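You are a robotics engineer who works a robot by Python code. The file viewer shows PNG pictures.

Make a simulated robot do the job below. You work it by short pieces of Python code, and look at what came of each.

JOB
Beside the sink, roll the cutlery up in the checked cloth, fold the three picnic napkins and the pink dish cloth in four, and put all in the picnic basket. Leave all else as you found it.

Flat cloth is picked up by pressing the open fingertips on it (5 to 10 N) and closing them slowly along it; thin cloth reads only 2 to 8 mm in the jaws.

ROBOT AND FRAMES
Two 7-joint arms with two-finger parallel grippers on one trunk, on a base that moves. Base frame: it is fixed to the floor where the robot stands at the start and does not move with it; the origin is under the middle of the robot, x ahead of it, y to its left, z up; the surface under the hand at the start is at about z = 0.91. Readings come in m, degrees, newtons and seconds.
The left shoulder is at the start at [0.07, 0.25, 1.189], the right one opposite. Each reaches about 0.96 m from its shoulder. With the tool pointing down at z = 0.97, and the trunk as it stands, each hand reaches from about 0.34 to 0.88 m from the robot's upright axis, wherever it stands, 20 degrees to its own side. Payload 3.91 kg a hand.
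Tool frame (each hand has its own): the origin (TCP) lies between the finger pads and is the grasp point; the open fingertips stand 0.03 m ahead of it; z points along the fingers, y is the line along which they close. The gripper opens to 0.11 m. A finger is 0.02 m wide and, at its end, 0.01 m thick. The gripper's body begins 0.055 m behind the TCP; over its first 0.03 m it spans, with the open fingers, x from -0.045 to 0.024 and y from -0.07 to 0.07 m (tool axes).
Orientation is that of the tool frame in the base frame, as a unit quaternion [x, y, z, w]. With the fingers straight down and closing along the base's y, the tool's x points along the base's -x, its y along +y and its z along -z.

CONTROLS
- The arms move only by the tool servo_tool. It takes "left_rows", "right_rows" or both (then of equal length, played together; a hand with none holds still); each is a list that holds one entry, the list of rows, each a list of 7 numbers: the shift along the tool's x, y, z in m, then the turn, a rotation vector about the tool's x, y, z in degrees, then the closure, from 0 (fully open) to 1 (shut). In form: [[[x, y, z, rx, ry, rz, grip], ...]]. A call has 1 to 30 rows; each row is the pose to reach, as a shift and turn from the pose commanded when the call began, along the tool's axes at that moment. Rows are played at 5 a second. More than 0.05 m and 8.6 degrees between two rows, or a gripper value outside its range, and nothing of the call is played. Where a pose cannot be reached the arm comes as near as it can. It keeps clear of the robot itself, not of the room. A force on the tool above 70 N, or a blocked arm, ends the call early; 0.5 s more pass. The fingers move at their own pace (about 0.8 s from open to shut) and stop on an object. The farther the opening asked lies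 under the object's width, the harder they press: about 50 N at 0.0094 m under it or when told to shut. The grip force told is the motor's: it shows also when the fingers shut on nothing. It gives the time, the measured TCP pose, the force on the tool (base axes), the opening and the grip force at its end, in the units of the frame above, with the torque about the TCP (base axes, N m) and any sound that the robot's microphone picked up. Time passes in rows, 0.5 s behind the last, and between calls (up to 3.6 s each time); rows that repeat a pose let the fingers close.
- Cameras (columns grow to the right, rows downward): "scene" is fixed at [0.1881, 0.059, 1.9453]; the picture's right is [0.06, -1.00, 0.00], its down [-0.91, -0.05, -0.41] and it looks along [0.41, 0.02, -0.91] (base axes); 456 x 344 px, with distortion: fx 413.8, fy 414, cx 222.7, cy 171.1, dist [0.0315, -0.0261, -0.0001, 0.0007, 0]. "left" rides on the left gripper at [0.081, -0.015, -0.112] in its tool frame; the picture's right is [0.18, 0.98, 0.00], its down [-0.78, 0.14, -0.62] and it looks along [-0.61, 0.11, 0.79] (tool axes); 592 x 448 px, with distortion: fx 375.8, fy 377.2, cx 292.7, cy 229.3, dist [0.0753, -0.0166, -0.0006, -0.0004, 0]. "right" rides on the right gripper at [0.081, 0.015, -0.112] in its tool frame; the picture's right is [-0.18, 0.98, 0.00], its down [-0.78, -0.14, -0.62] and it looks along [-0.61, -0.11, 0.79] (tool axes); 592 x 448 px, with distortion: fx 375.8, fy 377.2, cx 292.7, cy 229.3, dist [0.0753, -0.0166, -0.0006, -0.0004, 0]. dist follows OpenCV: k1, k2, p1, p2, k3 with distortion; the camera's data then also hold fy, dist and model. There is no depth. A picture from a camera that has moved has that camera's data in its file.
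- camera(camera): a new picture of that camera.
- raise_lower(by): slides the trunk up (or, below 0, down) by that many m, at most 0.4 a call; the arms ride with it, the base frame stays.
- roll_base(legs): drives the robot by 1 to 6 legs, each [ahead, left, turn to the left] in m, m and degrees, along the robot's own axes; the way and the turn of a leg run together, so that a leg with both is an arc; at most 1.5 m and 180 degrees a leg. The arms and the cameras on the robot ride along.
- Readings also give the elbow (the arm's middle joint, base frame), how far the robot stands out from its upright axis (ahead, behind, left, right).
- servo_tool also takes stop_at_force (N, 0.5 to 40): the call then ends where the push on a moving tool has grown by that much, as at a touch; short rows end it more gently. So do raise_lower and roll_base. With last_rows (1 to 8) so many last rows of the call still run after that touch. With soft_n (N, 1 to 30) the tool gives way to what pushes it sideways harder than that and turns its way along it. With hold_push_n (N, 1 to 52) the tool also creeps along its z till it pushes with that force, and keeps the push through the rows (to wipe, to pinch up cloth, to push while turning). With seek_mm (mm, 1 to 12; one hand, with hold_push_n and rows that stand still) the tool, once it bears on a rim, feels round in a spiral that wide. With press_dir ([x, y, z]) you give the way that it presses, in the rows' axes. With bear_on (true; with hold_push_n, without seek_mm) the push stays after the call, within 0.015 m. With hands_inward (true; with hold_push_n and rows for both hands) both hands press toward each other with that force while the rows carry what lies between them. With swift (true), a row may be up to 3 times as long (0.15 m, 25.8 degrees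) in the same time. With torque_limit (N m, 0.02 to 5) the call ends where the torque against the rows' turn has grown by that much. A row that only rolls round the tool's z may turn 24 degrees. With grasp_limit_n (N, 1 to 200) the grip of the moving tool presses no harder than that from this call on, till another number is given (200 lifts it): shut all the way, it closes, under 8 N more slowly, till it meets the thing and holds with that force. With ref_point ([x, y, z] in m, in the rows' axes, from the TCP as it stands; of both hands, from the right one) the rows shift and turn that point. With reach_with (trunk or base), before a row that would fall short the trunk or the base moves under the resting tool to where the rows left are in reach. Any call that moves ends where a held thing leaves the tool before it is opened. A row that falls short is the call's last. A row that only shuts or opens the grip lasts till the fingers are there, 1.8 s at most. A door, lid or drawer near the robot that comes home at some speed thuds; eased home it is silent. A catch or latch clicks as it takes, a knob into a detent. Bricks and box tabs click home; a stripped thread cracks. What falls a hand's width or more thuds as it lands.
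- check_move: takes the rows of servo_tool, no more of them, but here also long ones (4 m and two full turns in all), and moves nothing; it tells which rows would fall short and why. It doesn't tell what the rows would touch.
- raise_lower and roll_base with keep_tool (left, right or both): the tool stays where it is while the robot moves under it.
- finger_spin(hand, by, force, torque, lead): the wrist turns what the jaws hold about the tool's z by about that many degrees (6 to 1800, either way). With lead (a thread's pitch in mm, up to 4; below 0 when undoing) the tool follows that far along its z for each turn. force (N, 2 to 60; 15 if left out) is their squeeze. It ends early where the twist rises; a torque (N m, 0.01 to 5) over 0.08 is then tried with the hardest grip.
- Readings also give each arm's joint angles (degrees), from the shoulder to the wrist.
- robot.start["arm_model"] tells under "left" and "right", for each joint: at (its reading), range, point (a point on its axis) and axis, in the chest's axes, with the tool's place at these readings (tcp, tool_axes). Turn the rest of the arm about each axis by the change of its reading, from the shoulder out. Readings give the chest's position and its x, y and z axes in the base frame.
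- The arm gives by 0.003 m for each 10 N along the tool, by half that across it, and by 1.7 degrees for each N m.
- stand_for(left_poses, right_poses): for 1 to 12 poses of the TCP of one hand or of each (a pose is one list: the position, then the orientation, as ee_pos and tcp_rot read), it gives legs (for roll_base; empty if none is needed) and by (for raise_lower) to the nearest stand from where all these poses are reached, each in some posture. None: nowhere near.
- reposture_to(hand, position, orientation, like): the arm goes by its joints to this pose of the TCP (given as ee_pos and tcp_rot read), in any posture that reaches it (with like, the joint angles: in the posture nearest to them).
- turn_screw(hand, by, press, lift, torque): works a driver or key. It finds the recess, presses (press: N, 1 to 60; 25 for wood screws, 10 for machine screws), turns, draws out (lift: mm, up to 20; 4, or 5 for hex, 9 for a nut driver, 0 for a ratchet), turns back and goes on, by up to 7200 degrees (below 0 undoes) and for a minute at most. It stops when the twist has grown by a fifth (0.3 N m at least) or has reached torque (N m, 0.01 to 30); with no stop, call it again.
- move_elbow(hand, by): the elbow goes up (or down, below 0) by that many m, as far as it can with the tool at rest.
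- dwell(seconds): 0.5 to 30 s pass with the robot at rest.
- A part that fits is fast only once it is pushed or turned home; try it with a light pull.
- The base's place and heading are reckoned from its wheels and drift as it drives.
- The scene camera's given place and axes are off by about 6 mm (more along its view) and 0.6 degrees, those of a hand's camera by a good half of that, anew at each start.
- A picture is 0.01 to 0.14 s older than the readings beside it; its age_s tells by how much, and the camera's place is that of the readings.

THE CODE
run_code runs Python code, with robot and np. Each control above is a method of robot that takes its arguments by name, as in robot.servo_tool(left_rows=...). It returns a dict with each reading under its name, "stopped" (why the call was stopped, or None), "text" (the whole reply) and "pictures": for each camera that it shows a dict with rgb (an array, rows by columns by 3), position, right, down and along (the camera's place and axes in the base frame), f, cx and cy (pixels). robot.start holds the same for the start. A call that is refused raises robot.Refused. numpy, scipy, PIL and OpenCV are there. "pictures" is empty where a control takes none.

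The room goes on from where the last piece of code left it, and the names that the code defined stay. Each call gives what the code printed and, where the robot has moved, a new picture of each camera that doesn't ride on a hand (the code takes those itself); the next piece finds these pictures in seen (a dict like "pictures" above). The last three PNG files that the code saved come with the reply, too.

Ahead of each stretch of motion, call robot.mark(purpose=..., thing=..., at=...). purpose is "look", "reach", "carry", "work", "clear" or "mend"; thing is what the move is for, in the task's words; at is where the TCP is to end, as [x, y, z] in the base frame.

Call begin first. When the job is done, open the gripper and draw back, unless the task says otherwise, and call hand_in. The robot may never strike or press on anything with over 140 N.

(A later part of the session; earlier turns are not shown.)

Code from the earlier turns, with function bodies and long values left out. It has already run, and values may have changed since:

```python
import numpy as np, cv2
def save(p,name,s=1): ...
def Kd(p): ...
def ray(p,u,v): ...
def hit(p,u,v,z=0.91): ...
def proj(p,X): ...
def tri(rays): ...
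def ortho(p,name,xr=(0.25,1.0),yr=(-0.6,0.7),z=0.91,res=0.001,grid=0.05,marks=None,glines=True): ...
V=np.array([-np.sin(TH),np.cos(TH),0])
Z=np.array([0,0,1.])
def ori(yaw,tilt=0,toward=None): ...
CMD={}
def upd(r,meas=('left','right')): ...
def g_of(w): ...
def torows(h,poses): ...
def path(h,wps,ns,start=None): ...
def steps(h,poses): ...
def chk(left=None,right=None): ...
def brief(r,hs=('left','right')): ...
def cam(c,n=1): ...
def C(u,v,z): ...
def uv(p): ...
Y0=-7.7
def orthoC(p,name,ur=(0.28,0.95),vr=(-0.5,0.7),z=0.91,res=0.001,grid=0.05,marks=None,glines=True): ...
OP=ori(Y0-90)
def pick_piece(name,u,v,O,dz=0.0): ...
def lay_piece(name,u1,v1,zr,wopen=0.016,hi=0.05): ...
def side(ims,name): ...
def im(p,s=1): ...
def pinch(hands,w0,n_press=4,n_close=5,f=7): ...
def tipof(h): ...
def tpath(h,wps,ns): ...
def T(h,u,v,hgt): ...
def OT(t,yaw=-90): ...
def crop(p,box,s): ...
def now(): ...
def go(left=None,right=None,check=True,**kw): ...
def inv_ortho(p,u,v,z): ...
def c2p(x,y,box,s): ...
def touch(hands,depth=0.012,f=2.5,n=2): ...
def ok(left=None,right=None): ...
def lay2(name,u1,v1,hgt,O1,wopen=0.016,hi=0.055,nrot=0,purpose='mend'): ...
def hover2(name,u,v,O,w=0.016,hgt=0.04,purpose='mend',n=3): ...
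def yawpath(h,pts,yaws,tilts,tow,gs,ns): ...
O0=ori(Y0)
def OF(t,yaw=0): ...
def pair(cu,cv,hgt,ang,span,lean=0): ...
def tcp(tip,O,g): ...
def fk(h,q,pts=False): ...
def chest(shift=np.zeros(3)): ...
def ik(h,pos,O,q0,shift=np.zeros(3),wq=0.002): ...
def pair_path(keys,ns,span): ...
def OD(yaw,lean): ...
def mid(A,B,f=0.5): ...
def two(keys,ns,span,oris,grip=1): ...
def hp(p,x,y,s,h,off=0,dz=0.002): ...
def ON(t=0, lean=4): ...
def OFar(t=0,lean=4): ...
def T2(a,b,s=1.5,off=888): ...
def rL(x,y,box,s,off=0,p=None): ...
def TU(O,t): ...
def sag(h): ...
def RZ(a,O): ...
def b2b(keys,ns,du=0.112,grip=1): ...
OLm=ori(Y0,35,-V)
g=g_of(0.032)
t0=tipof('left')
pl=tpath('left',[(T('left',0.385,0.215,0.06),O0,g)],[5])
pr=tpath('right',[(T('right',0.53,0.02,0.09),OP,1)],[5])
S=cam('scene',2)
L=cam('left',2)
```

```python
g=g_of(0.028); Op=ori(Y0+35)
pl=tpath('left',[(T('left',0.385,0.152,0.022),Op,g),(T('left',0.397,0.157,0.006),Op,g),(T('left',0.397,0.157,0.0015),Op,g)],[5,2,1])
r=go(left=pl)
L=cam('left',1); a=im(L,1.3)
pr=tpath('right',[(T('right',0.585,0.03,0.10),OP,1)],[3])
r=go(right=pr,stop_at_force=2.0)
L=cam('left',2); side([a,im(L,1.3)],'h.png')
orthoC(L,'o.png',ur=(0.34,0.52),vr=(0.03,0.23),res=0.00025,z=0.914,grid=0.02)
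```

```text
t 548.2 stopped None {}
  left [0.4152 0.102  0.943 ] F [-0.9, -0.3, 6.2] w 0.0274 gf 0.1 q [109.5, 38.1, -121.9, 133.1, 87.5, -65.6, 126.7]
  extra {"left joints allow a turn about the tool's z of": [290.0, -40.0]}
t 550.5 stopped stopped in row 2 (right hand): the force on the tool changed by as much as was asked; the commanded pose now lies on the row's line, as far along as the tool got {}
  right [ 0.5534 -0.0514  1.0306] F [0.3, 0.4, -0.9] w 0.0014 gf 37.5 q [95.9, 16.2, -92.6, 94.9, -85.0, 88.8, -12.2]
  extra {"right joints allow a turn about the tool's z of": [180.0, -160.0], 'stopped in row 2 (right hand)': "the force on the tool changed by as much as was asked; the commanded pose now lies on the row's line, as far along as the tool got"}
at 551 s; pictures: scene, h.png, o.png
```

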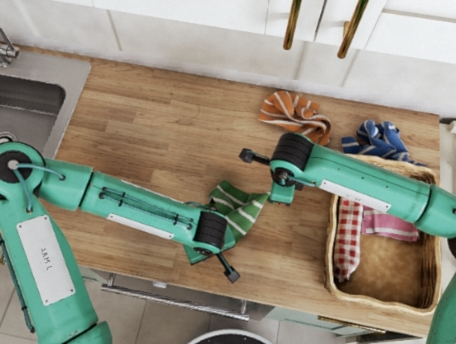

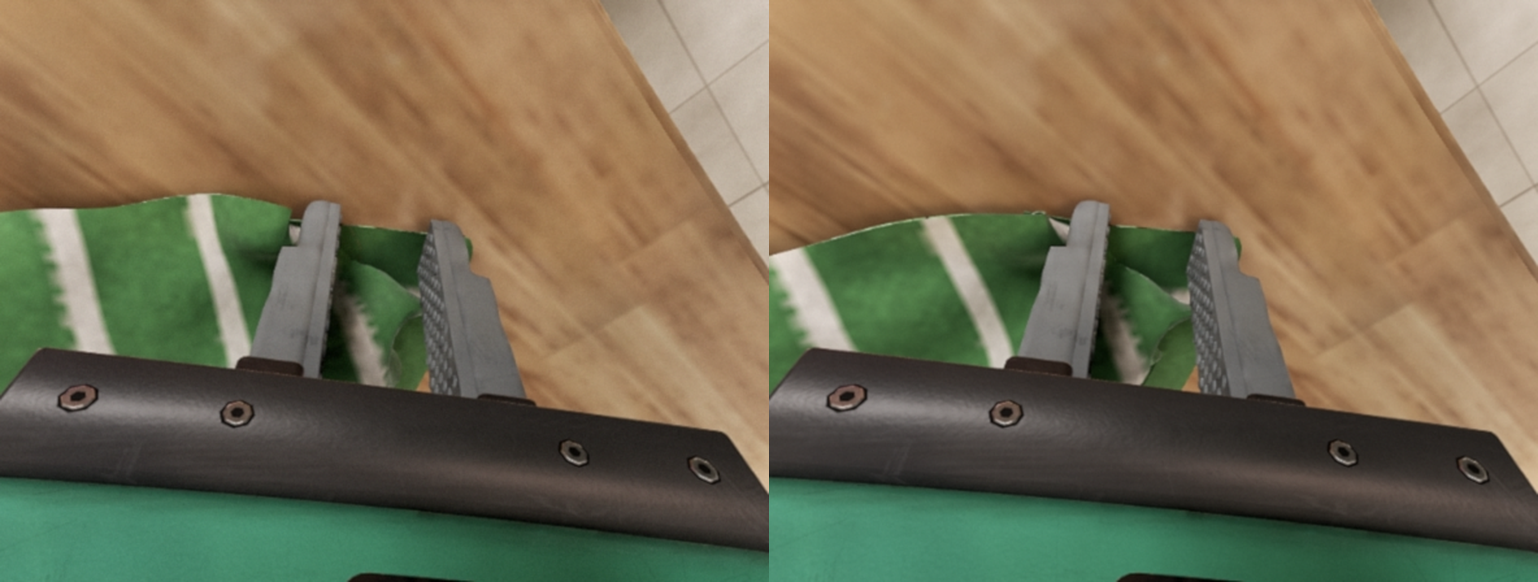

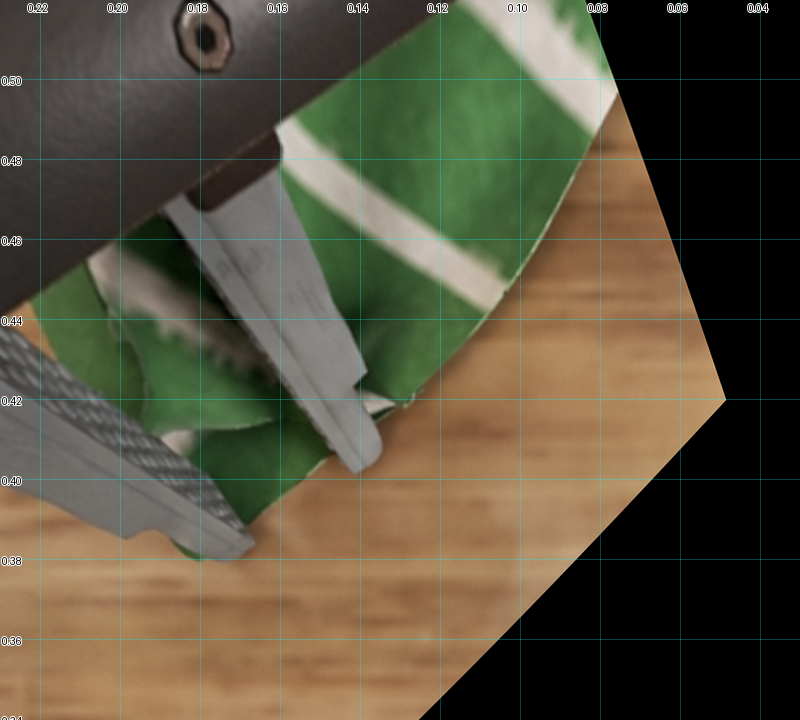

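```python
Op2=ori(Y0+35,16,C(0.58,-0.81,0))
pl=tpath('left',[(T('left',0.3965,0.158,0.008),Op2,g)],[2])
r=go(left=pl)
t1=uv(tipof('right'))
pr=tpath('right',[(C(t1[0]+0.035,t1[1]-0.025,t1[2]),OP,1)],[3])
r=go(right=pr,stop_at_force=2.0)
L=cam('left',2); side([im(L,1.5)],'h.png')
orthoC(L,'o.png',ur=(0.34,0.52),vr=(0.03,0.23),res=0.00025,z=0.914,grid=0.02)
```

```text
t 551.4 stopped None {}
  left [0.4113 0.1107 0.9487] F [-0.4, -0.8, 0.6] w 0.0276 gf 0.2 q [107.9, 49.2, -122.0, 140.6, 71.7, -57.2, 129.9]
  extra {"left joints allow a turn about the tool's z of": [310.0, -40.0]}
t 554.5 stopped None {}
  right [ 0.5848 -0.0806  1.0303] F [0.5, 0.4, -0.8] w 0.0014 gf 37.8 q [95.5, 18.2, -92.5, 90.5, -85.1, 88.9, -18.0]
  extra {"right joints allow a turn about the tool's z of": [190.0, -150.0]}
at 555 s; pictures: scene, h.png, o.png
```

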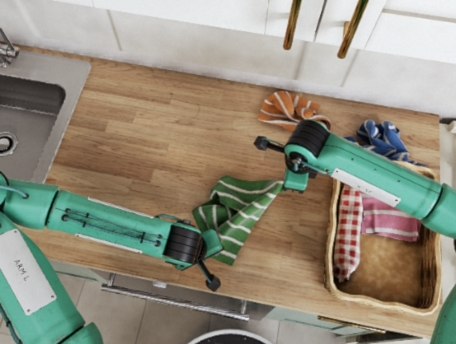

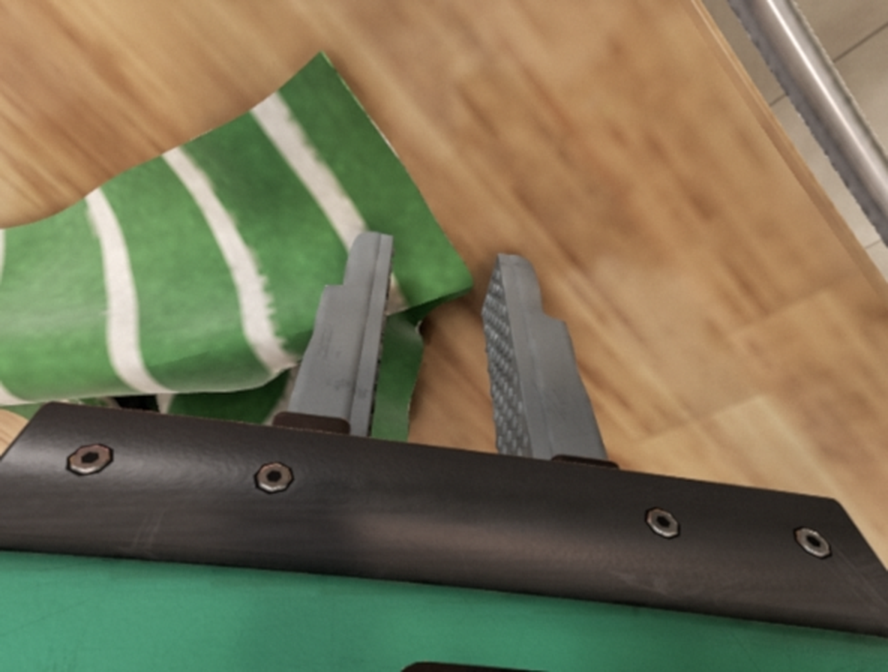

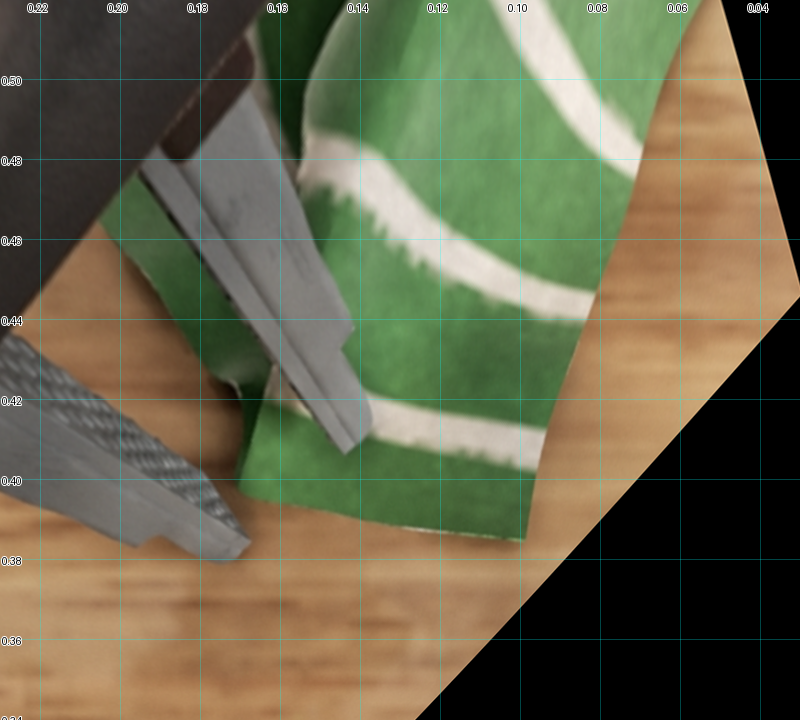

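```python
robot.mark(purpose='mend',thing='green napkin',at=list(T('left',0.40,0.121,0.03)))
g=g_of(0.032); Op=ori(Y0-9)
pl=tpath('left',[(T('left',0.395,0.145,0.025),mid(Op2,Op,0.4),g),(T('left',0.40,0.124,0.018),Op,g),(T('left',0.4005,0.123,0.001),Op,g)],[3,4,2])
r=go(left=pl)
L=cam('left',1); a=im(L,1.3)
r=pinch(['left'],0.032,n_press=1,n_close=4,f=7.5)
L=cam('left',1); side([a,im(L,1.3)],'h.png')
```

```text
t 556.7 stopped None {}
  left [0.4144 0.0676 0.943 ] F [-0.6, -0.7, 1.5] w 0.0304 gf 0.0 q [110.1, 31.4, -121.8, 130.6, 89.3, -63.3, 86.0]
  extra {"left joints allow a turn about the tool's z of": [250.0, -80.0]}
t 563.6 stopped None {}
  left [0.4147 0.0679 0.9427] F [-0.3, -0.1, 7.6] w 0.0 gf 7.8 q [110.1, 31.3, -121.8, 130.6, 89.0, -63.5, 86.2]
  extra {'left_mean force': [-0.39, 0.08, 7.51], 'right_mean force': [0.6, 0.38, -0.69], "left joints allow a turn about the tool's z of": [250.0, -80.0]}
at 564 s; pictures: scene, h.png
```

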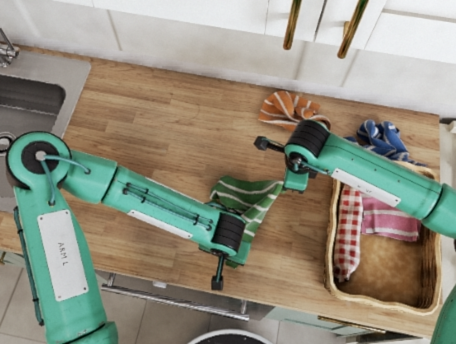

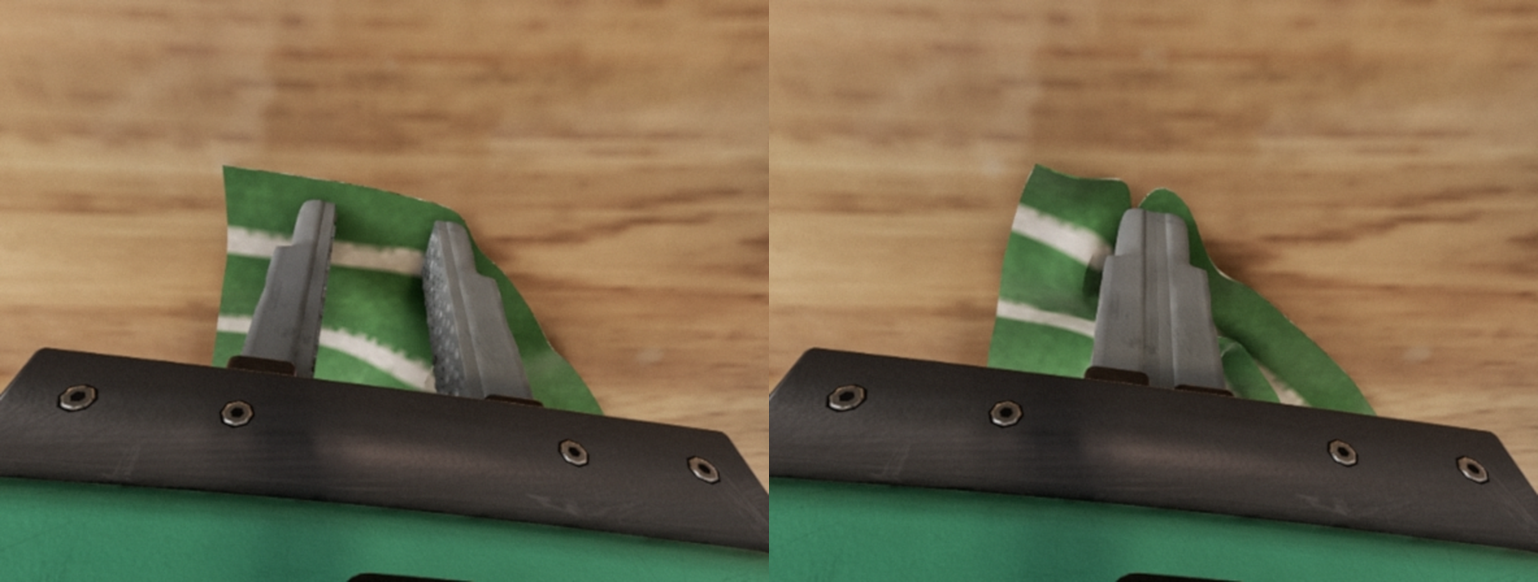

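```python
pl=tpath('left',[(T('left',0.40,0.123,0.03),CMD['left'][1],1)],[2])
r=go(left=pl)
L=cam('left',2); side([im(L,1.5)],'h.png')
orthoC(L,'o.png',ur=(0.34,0.52),vr=(0.03,0.23),res=0.00025,z=0.914,grid=0.02)
```

```text
t 564.8 stopped None {}
  left [0.4124 0.0687 0.97  ] F [0.0, -1.0, 0.0] w 0.0 gf 8.7 q [112.7, 32.5, -119.4, 131.6, 93.1, -65.5, 85.0]
  extra {"left joints allow a turn about the tool's z of": [250.0, -90.0]}
at 565 s; pictures: scene, h.png, o.png
```

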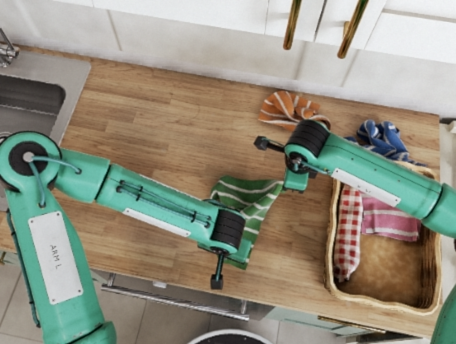

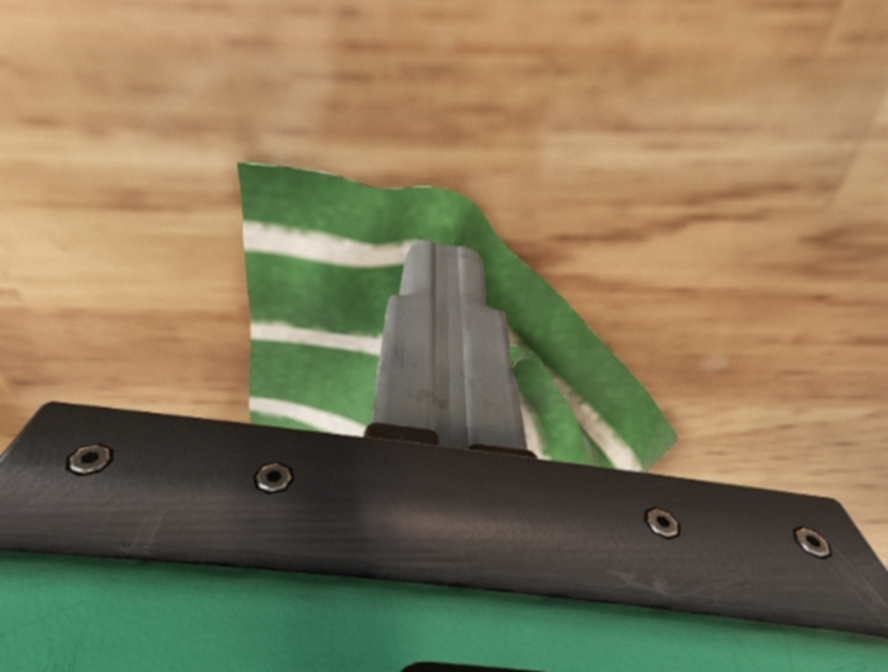

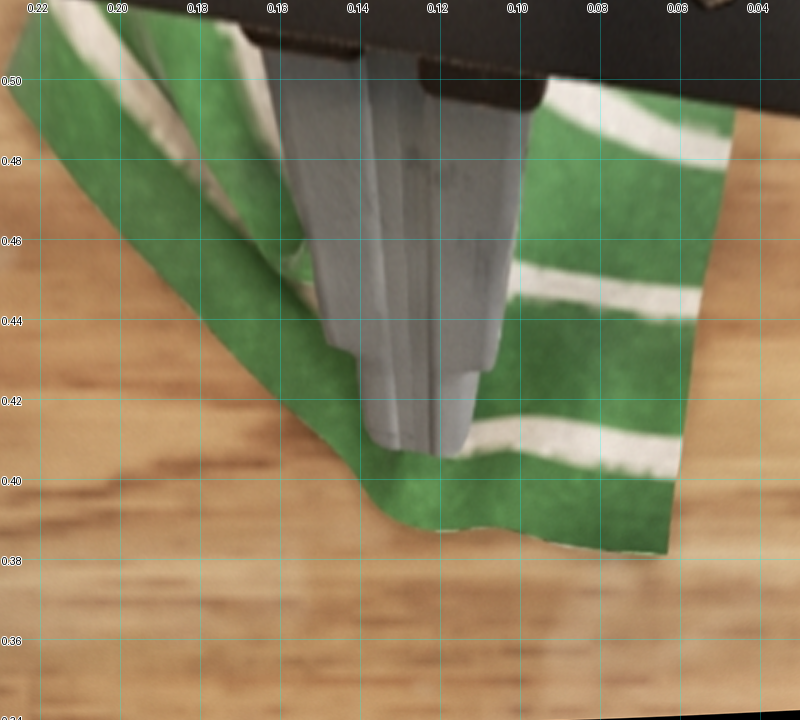

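```python
print(sag('left'))
g=g_of(0.039); Op=ori(Y0-8)
c=np.array([0.381,0.061])+0.031*np.array([0.14,0.99])+0.012*np.array([0.99,-0.14]); print(c)
pl=tpath('left',[(T('left',c[0],c[1],0.02),Op,g),(T('left',c[0],c[1],0.0005),Op,g)],[3,2])
r=go(left=pl)
L=cam('left',1); side([im(L,1.3)],'h.png')
```

```text
[-9.10625480e-05  5.29065624e-04 -2.49729860e-03]
[0.39722 0.09001]
t 566.3 stopped None {}
  left [0.4052 0.0362 0.9425] F [0.7, -0.3, 6.2] w 0.039 gf 0.1 q [108.8, 26.3, -119.7, 128.9, 90.2, -63.2, 90.5]
  extra {"left joints allow a turn about the tool's z of": [260.0, -80.0]}
at 566 s; pictures: scene, h.png
```

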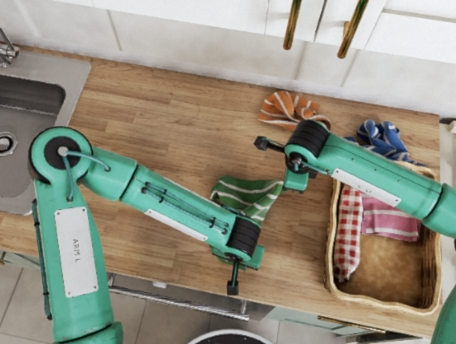

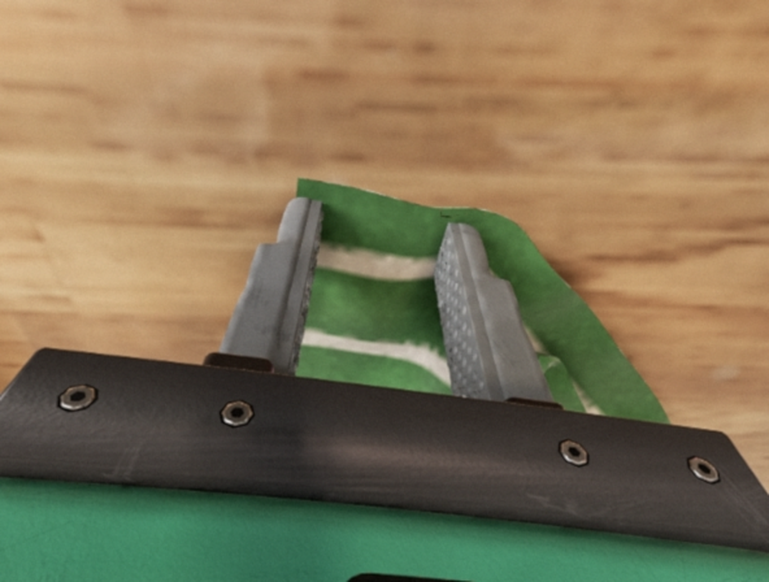

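```python
r=pinch(['left'],0.039,n_press=1,n_close=3,f=6.5)
L=cam('left',1); side([im(L,1.3)],'h.png')
```

```text
t 568.4 stopped None {}
  left [0.4052 0.0361 0.9425] F [-0.8, 0.1, 5.6] w 0.0018 gf 50.3 q [108.7, 26.2, -119.6, 128.7, 90.5, -63.4, 90.4]
  extra {'left_mean force': [-0.22, -0.25, 6.25], 'right_mean force': [0.53, 0.41, -0.37], "left joints allow a turn about the tool's z of": [260.0, -80.0]}
at 568 s; pictures: scene, h.png
```

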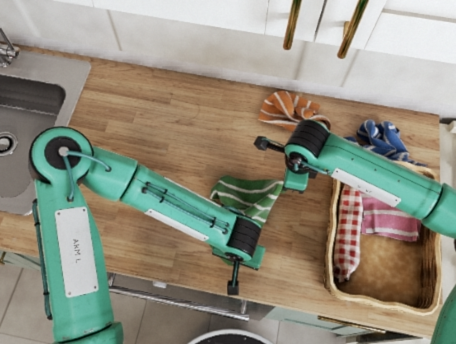

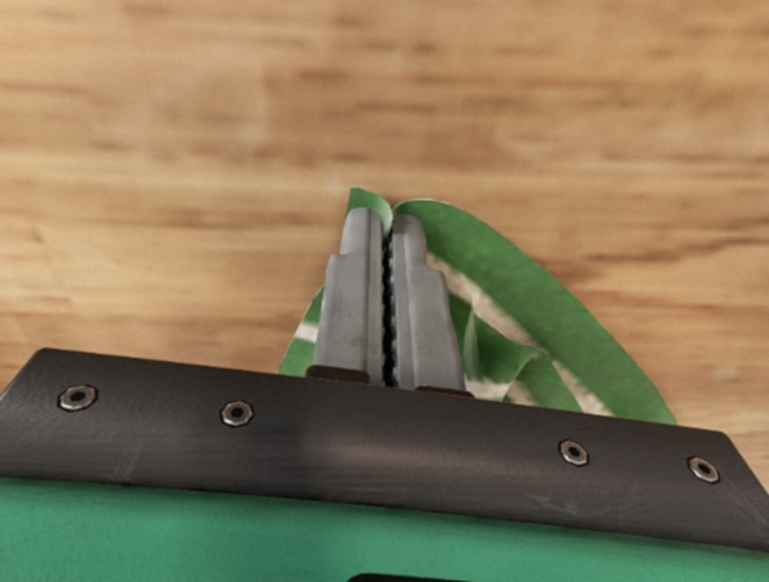

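```python
robot.mark(purpose='work',thing='green napkin',at=list(T('left',0.41,0.26,0.32)))
pl=tpath('left',[(T('left',0.40,0.16,0.13),ori(Y0-40),1),(T('left',0.41,0.23,0.24),ori(Y0-75),1),(T('left',0.41,0.26,0.29),OP,1)],[5,5,3])
pr=tpath('right',[(T('right',0.54,0.0,0.18),OP,1),(T('right',0.44,0.0,0.255),OP,1),(T('right',0.41,0.0,0.295),OP,1)],[5,5,3])
def dist(pl,pr): return [round(float(np.linalg.norm((a[0]+a[1].apply([0,0,.03]))-(b[0]+b[1].apply([0,0,.03])))),3) for a,b in zip(pl,pr)]
print(dist(pl,pr))
r=go(left=pl,right=pr)
S=cam('scene',1); L=cam('left',1); Rr=cam('right',1)
side([im(Rr,1.3),im(L,1.3)],'h.png'); side([crop(S,(120,140,340,320),4)],'s.png'); print(sag('left'),sag('right'))
```

```text
[0.229, 0.225, 0.222, 0.219, 0.217, 0.216, 0.215, 0.217, 0.223, 0.232, 0.242, 0.251, 0.26]
t 572.1 stopped None {}
  left [0.4407 0.2045 1.2296] F [-0.4, -0.8, -0.1] w 0.0018 gf 49.9 q [131.0, 57.5, -97.7, 122.3, 123.2, -100.8, -23.1]
  right [ 0.407  -0.0538  1.2335] F [0.3, 0.4, -0.7] w 0.0014 gf 37.7 q [113.7, 20.5, -77.8, 109.8, -62.0, 100.5, 4.3]
  extra {"left joints allow a turn about the tool's z of": [150.0, -210.0], "right joints allow a turn about the tool's z of": [220.0, -180.0]}
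[-0.00043952  0.0017787  -0.0029    ] [0.00069689 0.00113434 0.0005    ]
at 573 s; pictures: scene, h.png, s.png
```

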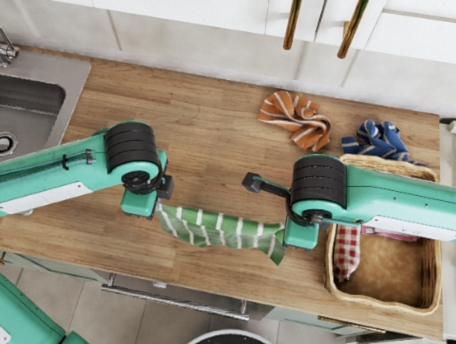

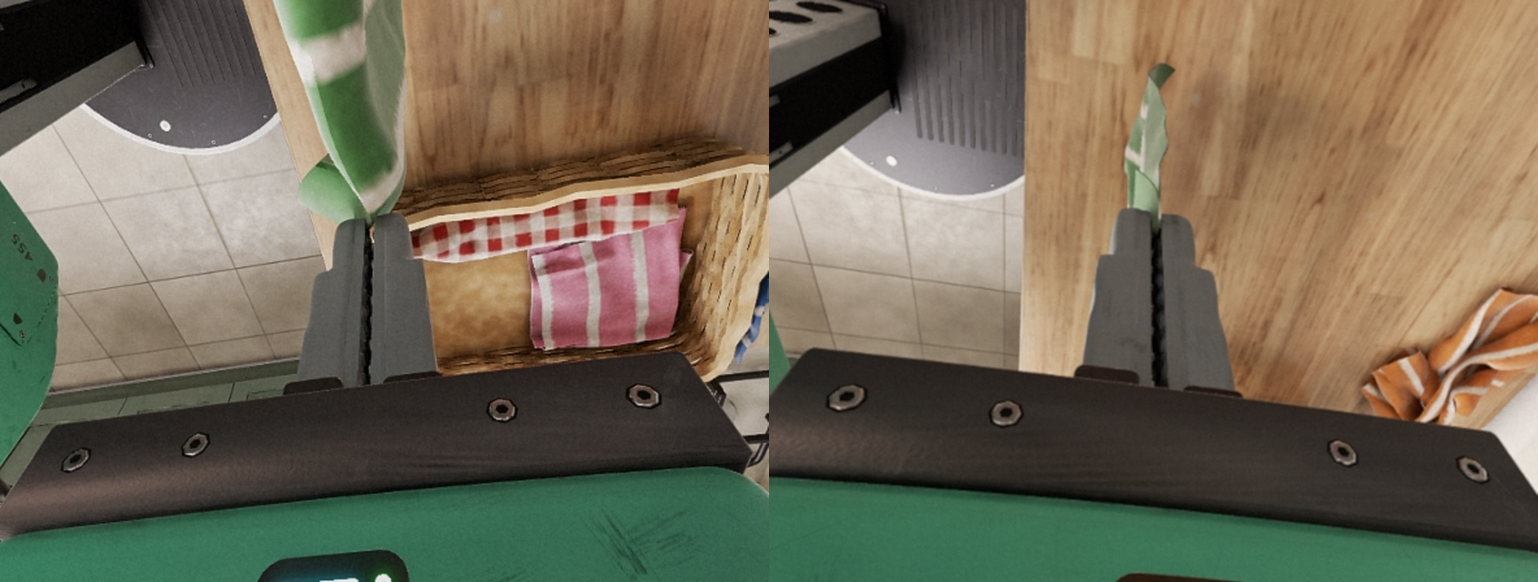

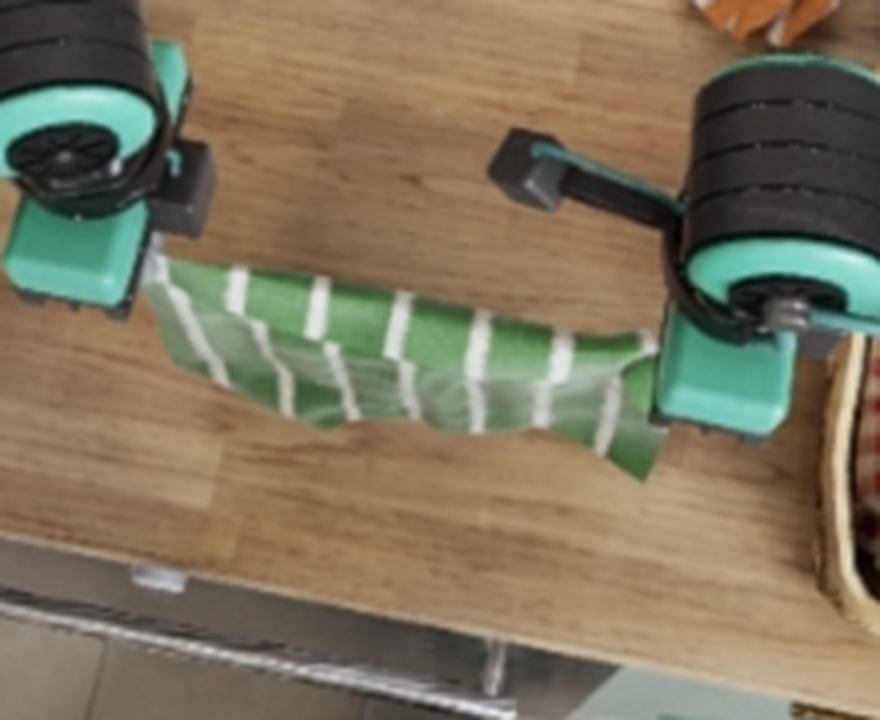

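```python
robot.mark(purpose='work',thing='green napkin',at=list(T('left',0.62,0.262,0.125)))
K=[(0.43,0.262),(0.52,0.19),(0.62,0.095)]
pl=tpath('left',[(T('left',k[0],0.263,k[1]+0.003),OP,1) for k in K],[2,4,5])
pr=tpath('right',[(T('right',k[0],0.0,k[1]+0.002),OP,1) for k in K],[2,4,5])
r=go(left=pl,right=pr)
S=cam('scene',3); L=cam('left',1); Rr=cam('right',1)
side([im(Rr,1.3),im(L,1.3)],'h.png')
orthoC(S,'o.png',ur=(0.32,0.70),vr=(-0.1,0.35),res=0.0005)
```

```text
t 575.6 stopped None {}
  left [0.6495 0.178  1.0372] F [-0.1, -0.7, -0.1] w 0.0018 gf 49.9 q [107.2, 44.8, -108.4, 96.0, 101.6, -82.5, -41.2]
  right [ 0.6148 -0.082   1.0343] F [0.3, 0.4, -0.8] w 0.0014 gf 37.1 q [95.4, 16.3, -92.2, 84.2, -85.0, 89.6, -22.3]
  extra {"left joints allow a turn about the tool's z of": [130.0, -220.0], "right joints allow a turn about the tool's z of": [220.0, -140.0]}
at 576 s; pictures: scene, h.png, o.png
```

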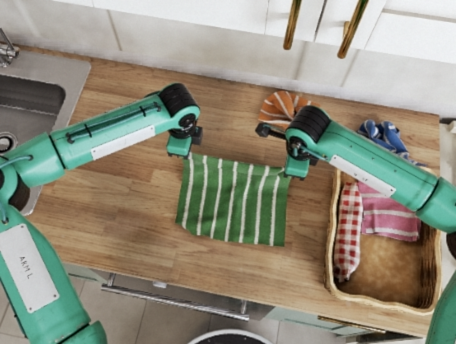

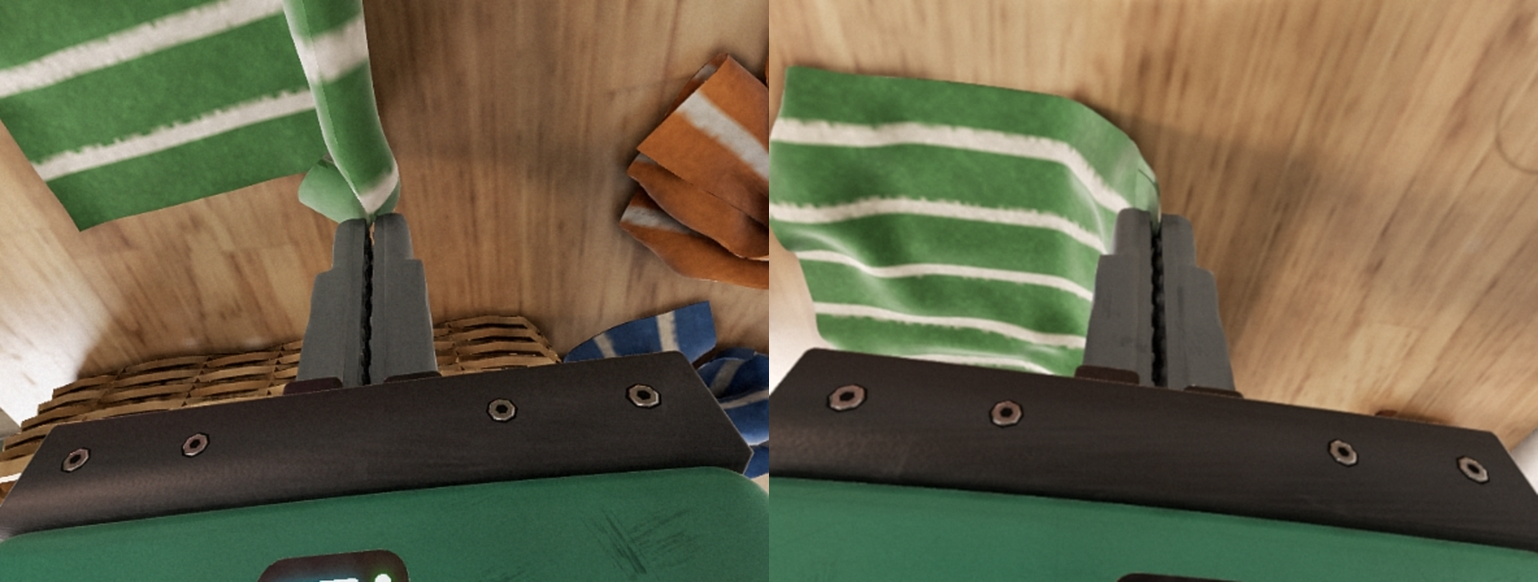

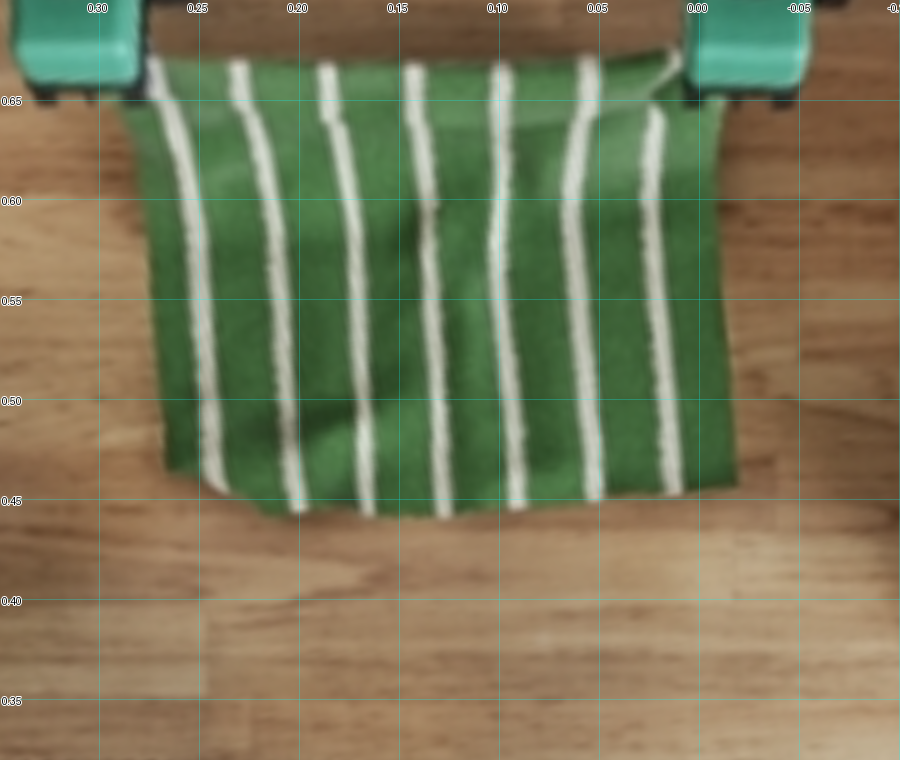

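```python
robot.mark(purpose='mend',thing='green napkin',at=list(T('left',0.385,0.263,0.31)))
K=[(0.52,0.20),(0.43,0.265),(0.385,0.275)]
pl=tpath('left',[(T('left',k[0],0.264,k[1]+0.003),OP,1) for k in K],[4,4,3])
pr=tpath('right',[(T('right',k[0],0.0,k[1]+0.002),OP,1) for k in K],[4,4,3])
r=go(left=pl,right=pr)
```

```text
t 579.4 stopped None {}
  left [0.4164 0.2112 1.2177] F [-0.3, -0.9, -0.2] w 0.0018 gf 50.2 q [131.3, 60.0, -97.0, 127.0, 124.0, -100.4, -20.8]
  right [ 0.3815 -0.0506  1.2155] F [0.4, 0.4, -0.5] w 0.0014 gf 36.9 q [113.2, 20.6, -77.9, 114.7, -61.7, 98.3, 8.4]
  extra {"left joints allow a turn about the tool's z of": [160.0, -210.0], "right joints allow a turn about the tool's z of": [210.0, -180.0]}
at 580 s; pictures: scene
```

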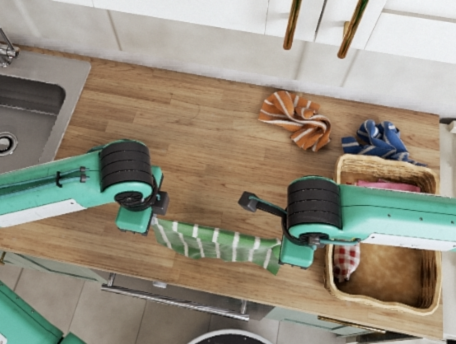

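```python
S=cam('scene',2); L=cam('left',1); Rr=cam('right',1)
side([crop(Rr,(190,0,390,200),3.5),crop(L,(200,0,400,200),3.5)],'h.png'); side([crop(S,(130,190,310,300),6)],'s.png')
```

```text
at 581 s; pictures: h.png, s.png
```

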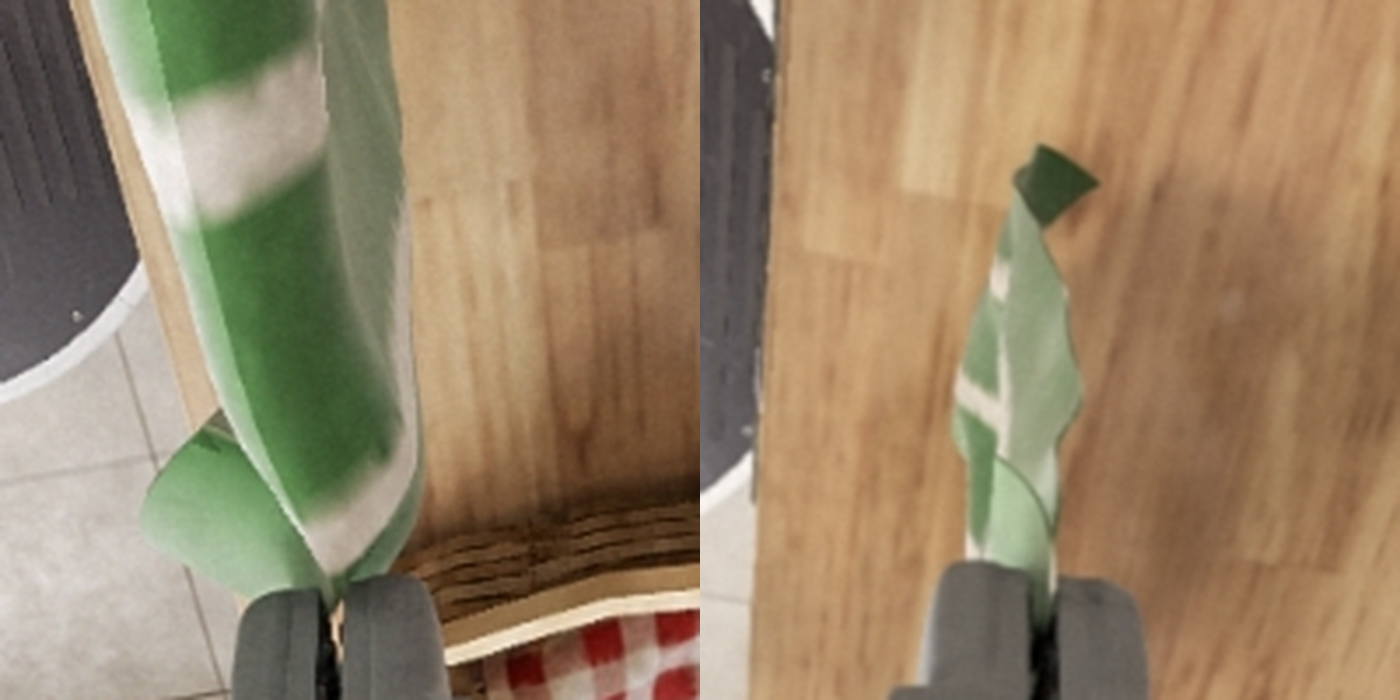

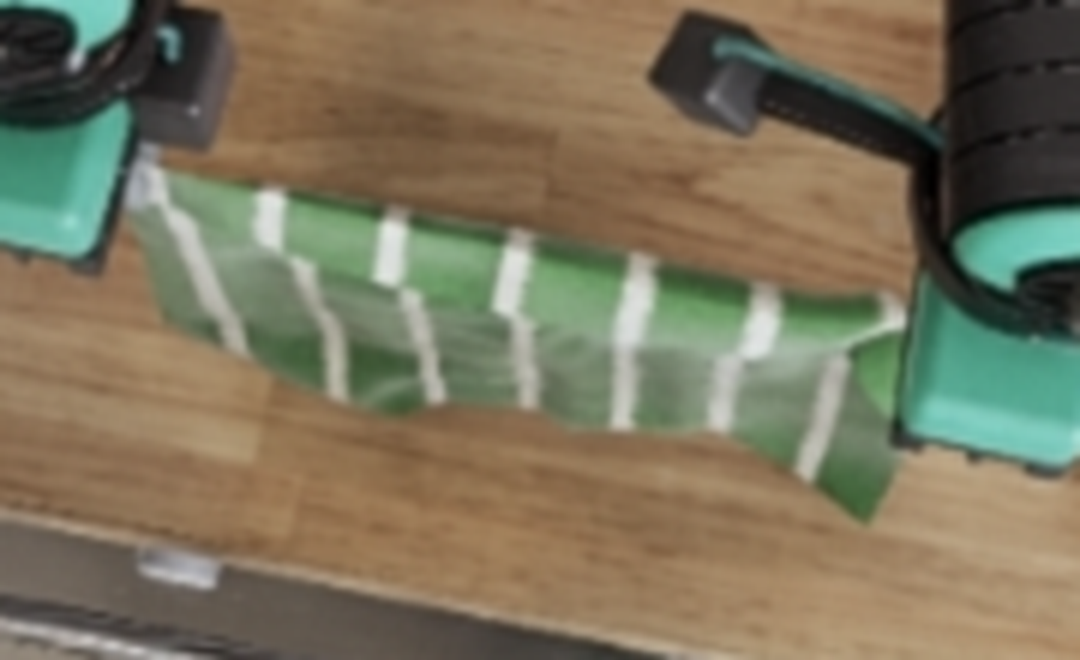

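```python
robot.mark(purpose='work',thing='green napkin',at=list(T('left',0.65,0.262,0.125)))
pl=tpath('left',[(T('left',0.45,0.260,0.282),TU(OP,8),1),(T('left',0.525,0.260,0.24),TU(OP,8),1),(T('left',0.59,0.262,0.17),TU(OP,4),1),(T('left',0.65,0.264,0.098),OP,1)],[3,3,3,3])
pr=tpath('right',[(T('right',0.45,0.006,0.21),OP,1),(T('right',0.525,0.006,0.165),OP,1),(T('right',0.59,0.002,0.13),OP,1),(T('right',0.65,0.0,0.097),OP,1)],[3,3,3,3])
print(dist(pl,pr))
r=go(left=pl,right=pr)
S=cam('scene',3); L=cam('left',1); Rr=cam('right',1)
orthoC(S,'o.png',ur=(0.32,0.72),vr=(-0.1,0.35),res=0.0005)
```

```text
[0.262, 0.263, 0.265, 0.267, 0.267, 0.266, 0.265, 0.264, 0.264, 0.263, 0.264, 0.264]
t 584.3 stopped None {}
  left [0.6799 0.176  1.0366] F [-0.4, -1.4, 0.0] w 0.0018 gf 50.2 q [106.0, 42.0, -108.0, 89.3, 102.1, -82.8, -45.1]
  right [ 0.6448 -0.0864  1.0343] F [0.4, 0.3, -0.3] w 0.0014 gf 37.2 q [95.4, 14.2, -92.6, 77.4, -85.0, 89.5, -27.1]
  extra {"left joints allow a turn about the tool's z of": [120.0, -230.0], "right joints allow a turn about the tool's z of": [200.0, -140.0]}
at 584 s; pictures: scene, o.png
```

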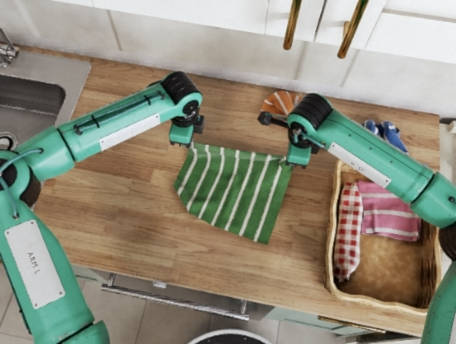

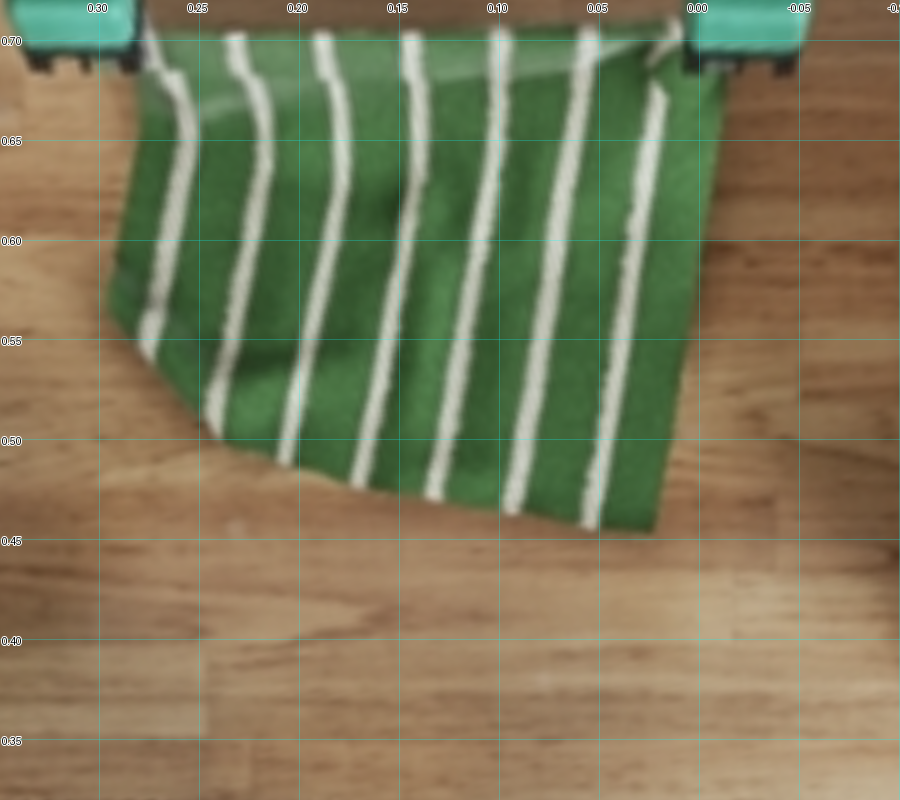

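```python
robot.mark(purpose='mend',thing='green napkin',at=list(T('left',0.40,0.264,0.04)))
K=[(0.685,0.19,18),(0.69,0.275,30)]
pl=tpath('left',[(T('left',k[0],0.264,k[1]+0.003),TU(OP,k[2]),1) for k in K],[3,3])
pr=tpath('right',[(T('right',k[0],0.0,k[1]+0.002),TU(OP,k[2]),1) for k in K],[3,3])
r=go(left=pl,right=pr)
K=[(0.60,0.235,28),(0.52,0.16,22),(0.445,0.07,15),(0.40,0.02,10)]
pl=tpath('left',[(T('left',k[0],0.264,k[1]+0.003),TU(OP,k[2]),1) for k in K],[3,3,3,3])
pr=tpath('right',[(T('right',k[0],0.0,k[1]+0.002),TU(OP,k[2]),1) for k in K],[3,3,3,3])
chk(pl,pr)
r=go(left=pl,right=pr)
S=cam('scene',3); L=cam('left',1); Rr=cam('right',1)
side([im(Rr,1.3),im(L,1.3)],'h.png')
orthoC(S,'o.png',ur=(0.32,0.72),vr=(-0.1,0.35),res=0.0005)
```

```text
t 586.7 stopped None {}
  left [0.7035 0.1736 1.2138] F [-0.3, -2.0, -0.1] w 0.0018 gf 50.2 q [120.0, 46.4, -102.9, 97.3, 88.6, -77.1, -38.7]
  right [ 0.6682 -0.0907  1.2114] F [0.7, 1.2, -0.6] w 0.0014 gf 37.5 q [110.4, 17.0, -90.0, 85.9, -98.9, 86.3, -20.9]
  extra {"left joints allow a turn about the tool's z of": [130.0, -210.0], "right joints allow a turn about the tool's z of": [200.0, -150.0]}
left 12 rows, max step 0.041 m 2.3 deg
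right 12 rows, max step 0.041 m 2.3 deg
every row is in reach
t 590.6 stopped None {}
  left [0.4267 0.2091 0.9625] F [-0.3, -1.0, 0.0] w 0.0018 gf 49.9 q [105.5, 63.7, -116.2, 141.7, 74.5, -75.1, -10.1]
  right [ 0.3917 -0.0517  0.959 ] F [0.6, 0.4, -0.2] w 0.0014 gf 37.6 q [93.2, 19.2, -100.8, 127.0, -103.1, 83.4, 19.2]
  extra {"left joints allow a turn about the tool's z of": [160.0, -180.0], "right joints allow a turn about the tool's z of": [160.0, -190.0]}
at 591 s; pictures: scene, h.png, o.png
```

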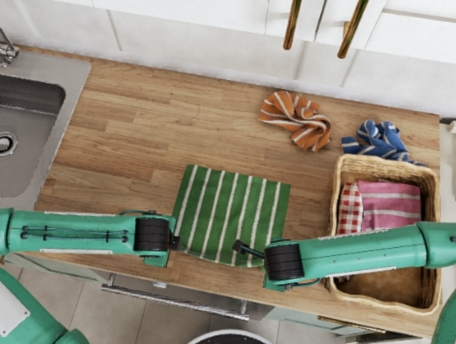

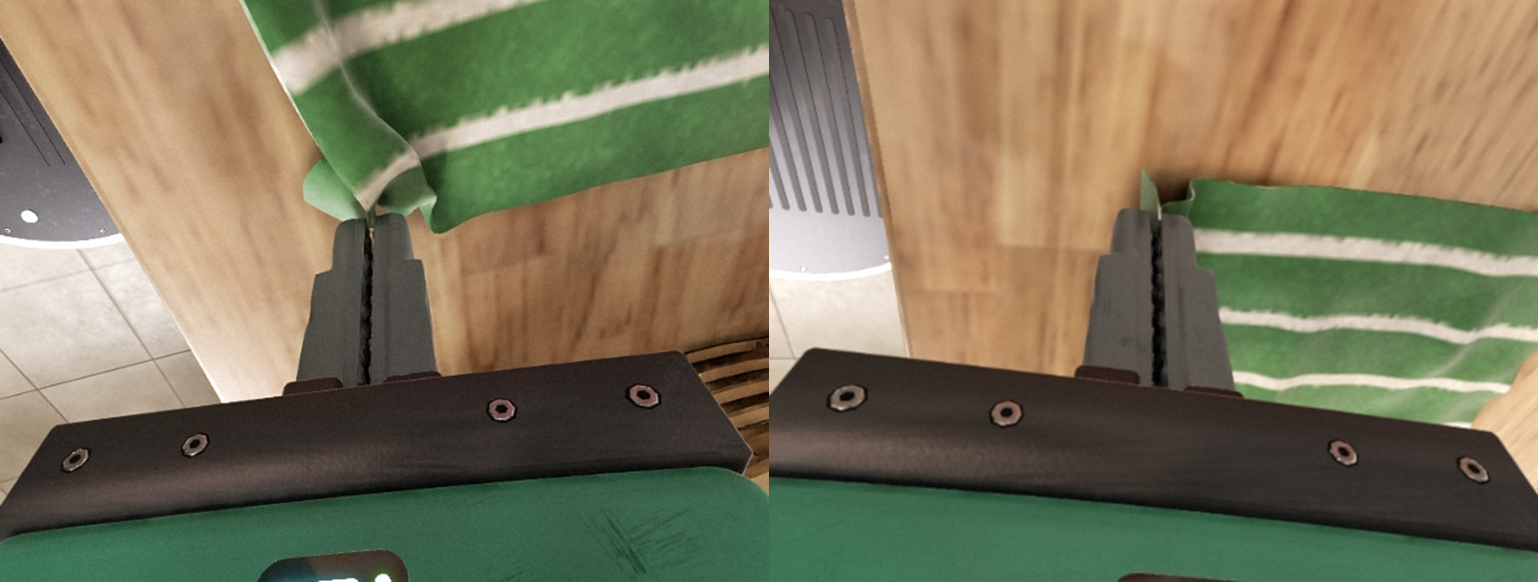

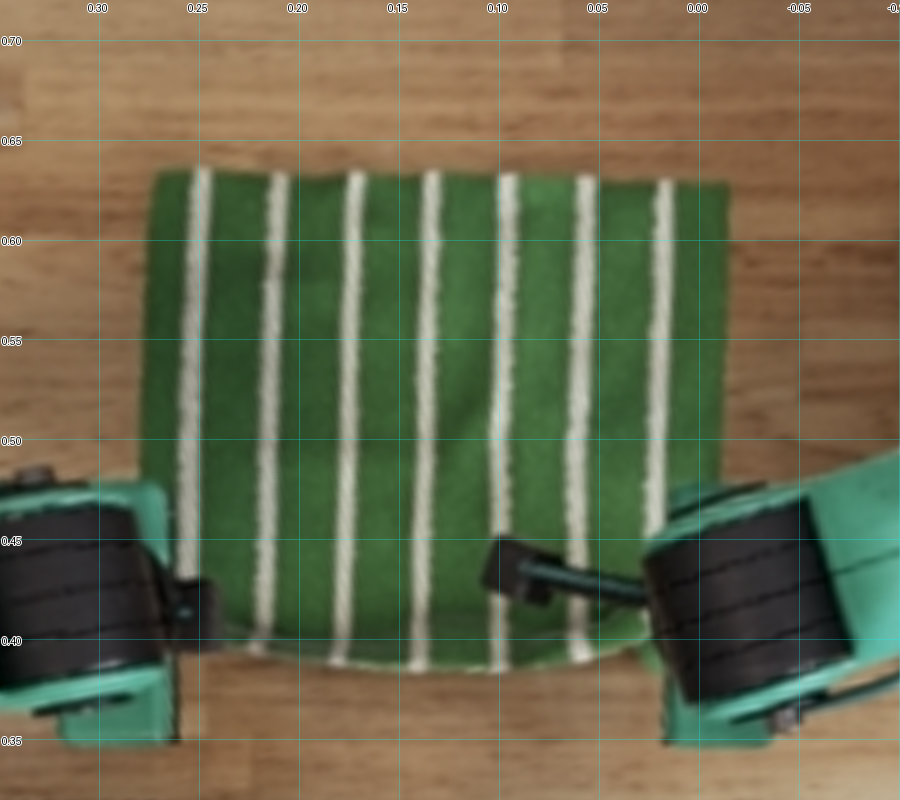

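```python
print(sag('left'),sag('right'))
gl=g_of(0.039); gr=g_of(0.033)
pl=tpath('left',[(T('left',0.39,0.264,0.002),OP,1),(T('left',0.371,0.264,0.002),OP,gl),(T('left',0.371,0.264,0.03),OP,gl),(T('left',0.46,0.264,0.06),OP,g_of(0.042))],[2,3,2,3])
pr=tpath('right',[(T('right',0.39,0.0,0.0005),OP,1),(T('right',0.374,0.0,0.0005),OP,gr),(T('right',0.374,0.0,0.03),OP,gr),(T('right',0.46,0.0,0.06),OP,g_of(0.042))],[2,3,2,3])
r=go(left=pl,right=pr)
S=cam('scene',3); L=cam('left',1); Rr=cam('right',1)
orthoC(L,'o1.png',ur=(0.32,0.66),vr=(0.14,0.34),res=0.0004,z=0.9135)
orthoC(Rr,'o2.png',ur=(0.32,0.66),vr=(-0.06,0.14),res=0.0004,z=0.909)
orthoC(S,'o.png',ur=(0.32,0.72),vr=(-0.1,0.35),res=0.0005)
```

```text
[ 9.68399655e-05  3.76915735e-04 -2.54423259e-03] [ 0.00046919  0.00119648 -0.00054423]
t 593.8 stopped None {}
  left [0.4917 0.2005 0.9989] F [0.0, -0.9, -0.1] w 0.042 gf 0.1 q [109.4, 57.9, -112.6, 125.9, 94.8, -78.8, -24.0]
  right [ 0.456  -0.0606  0.9983] F [0.8, 0.4, -0.5] w 0.0416 gf 0.1 q [94.0, 21.7, -94.3, 113.5, -87.8, 85.6, 1.2]
  extra {"left joints allow a turn about the tool's z of": [140.0, -190.0], "right joints allow a turn about the tool's z of": [170.0, -170.0]}
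at 594 s; pictures: scene, o1.png, o2.png, o.png
```

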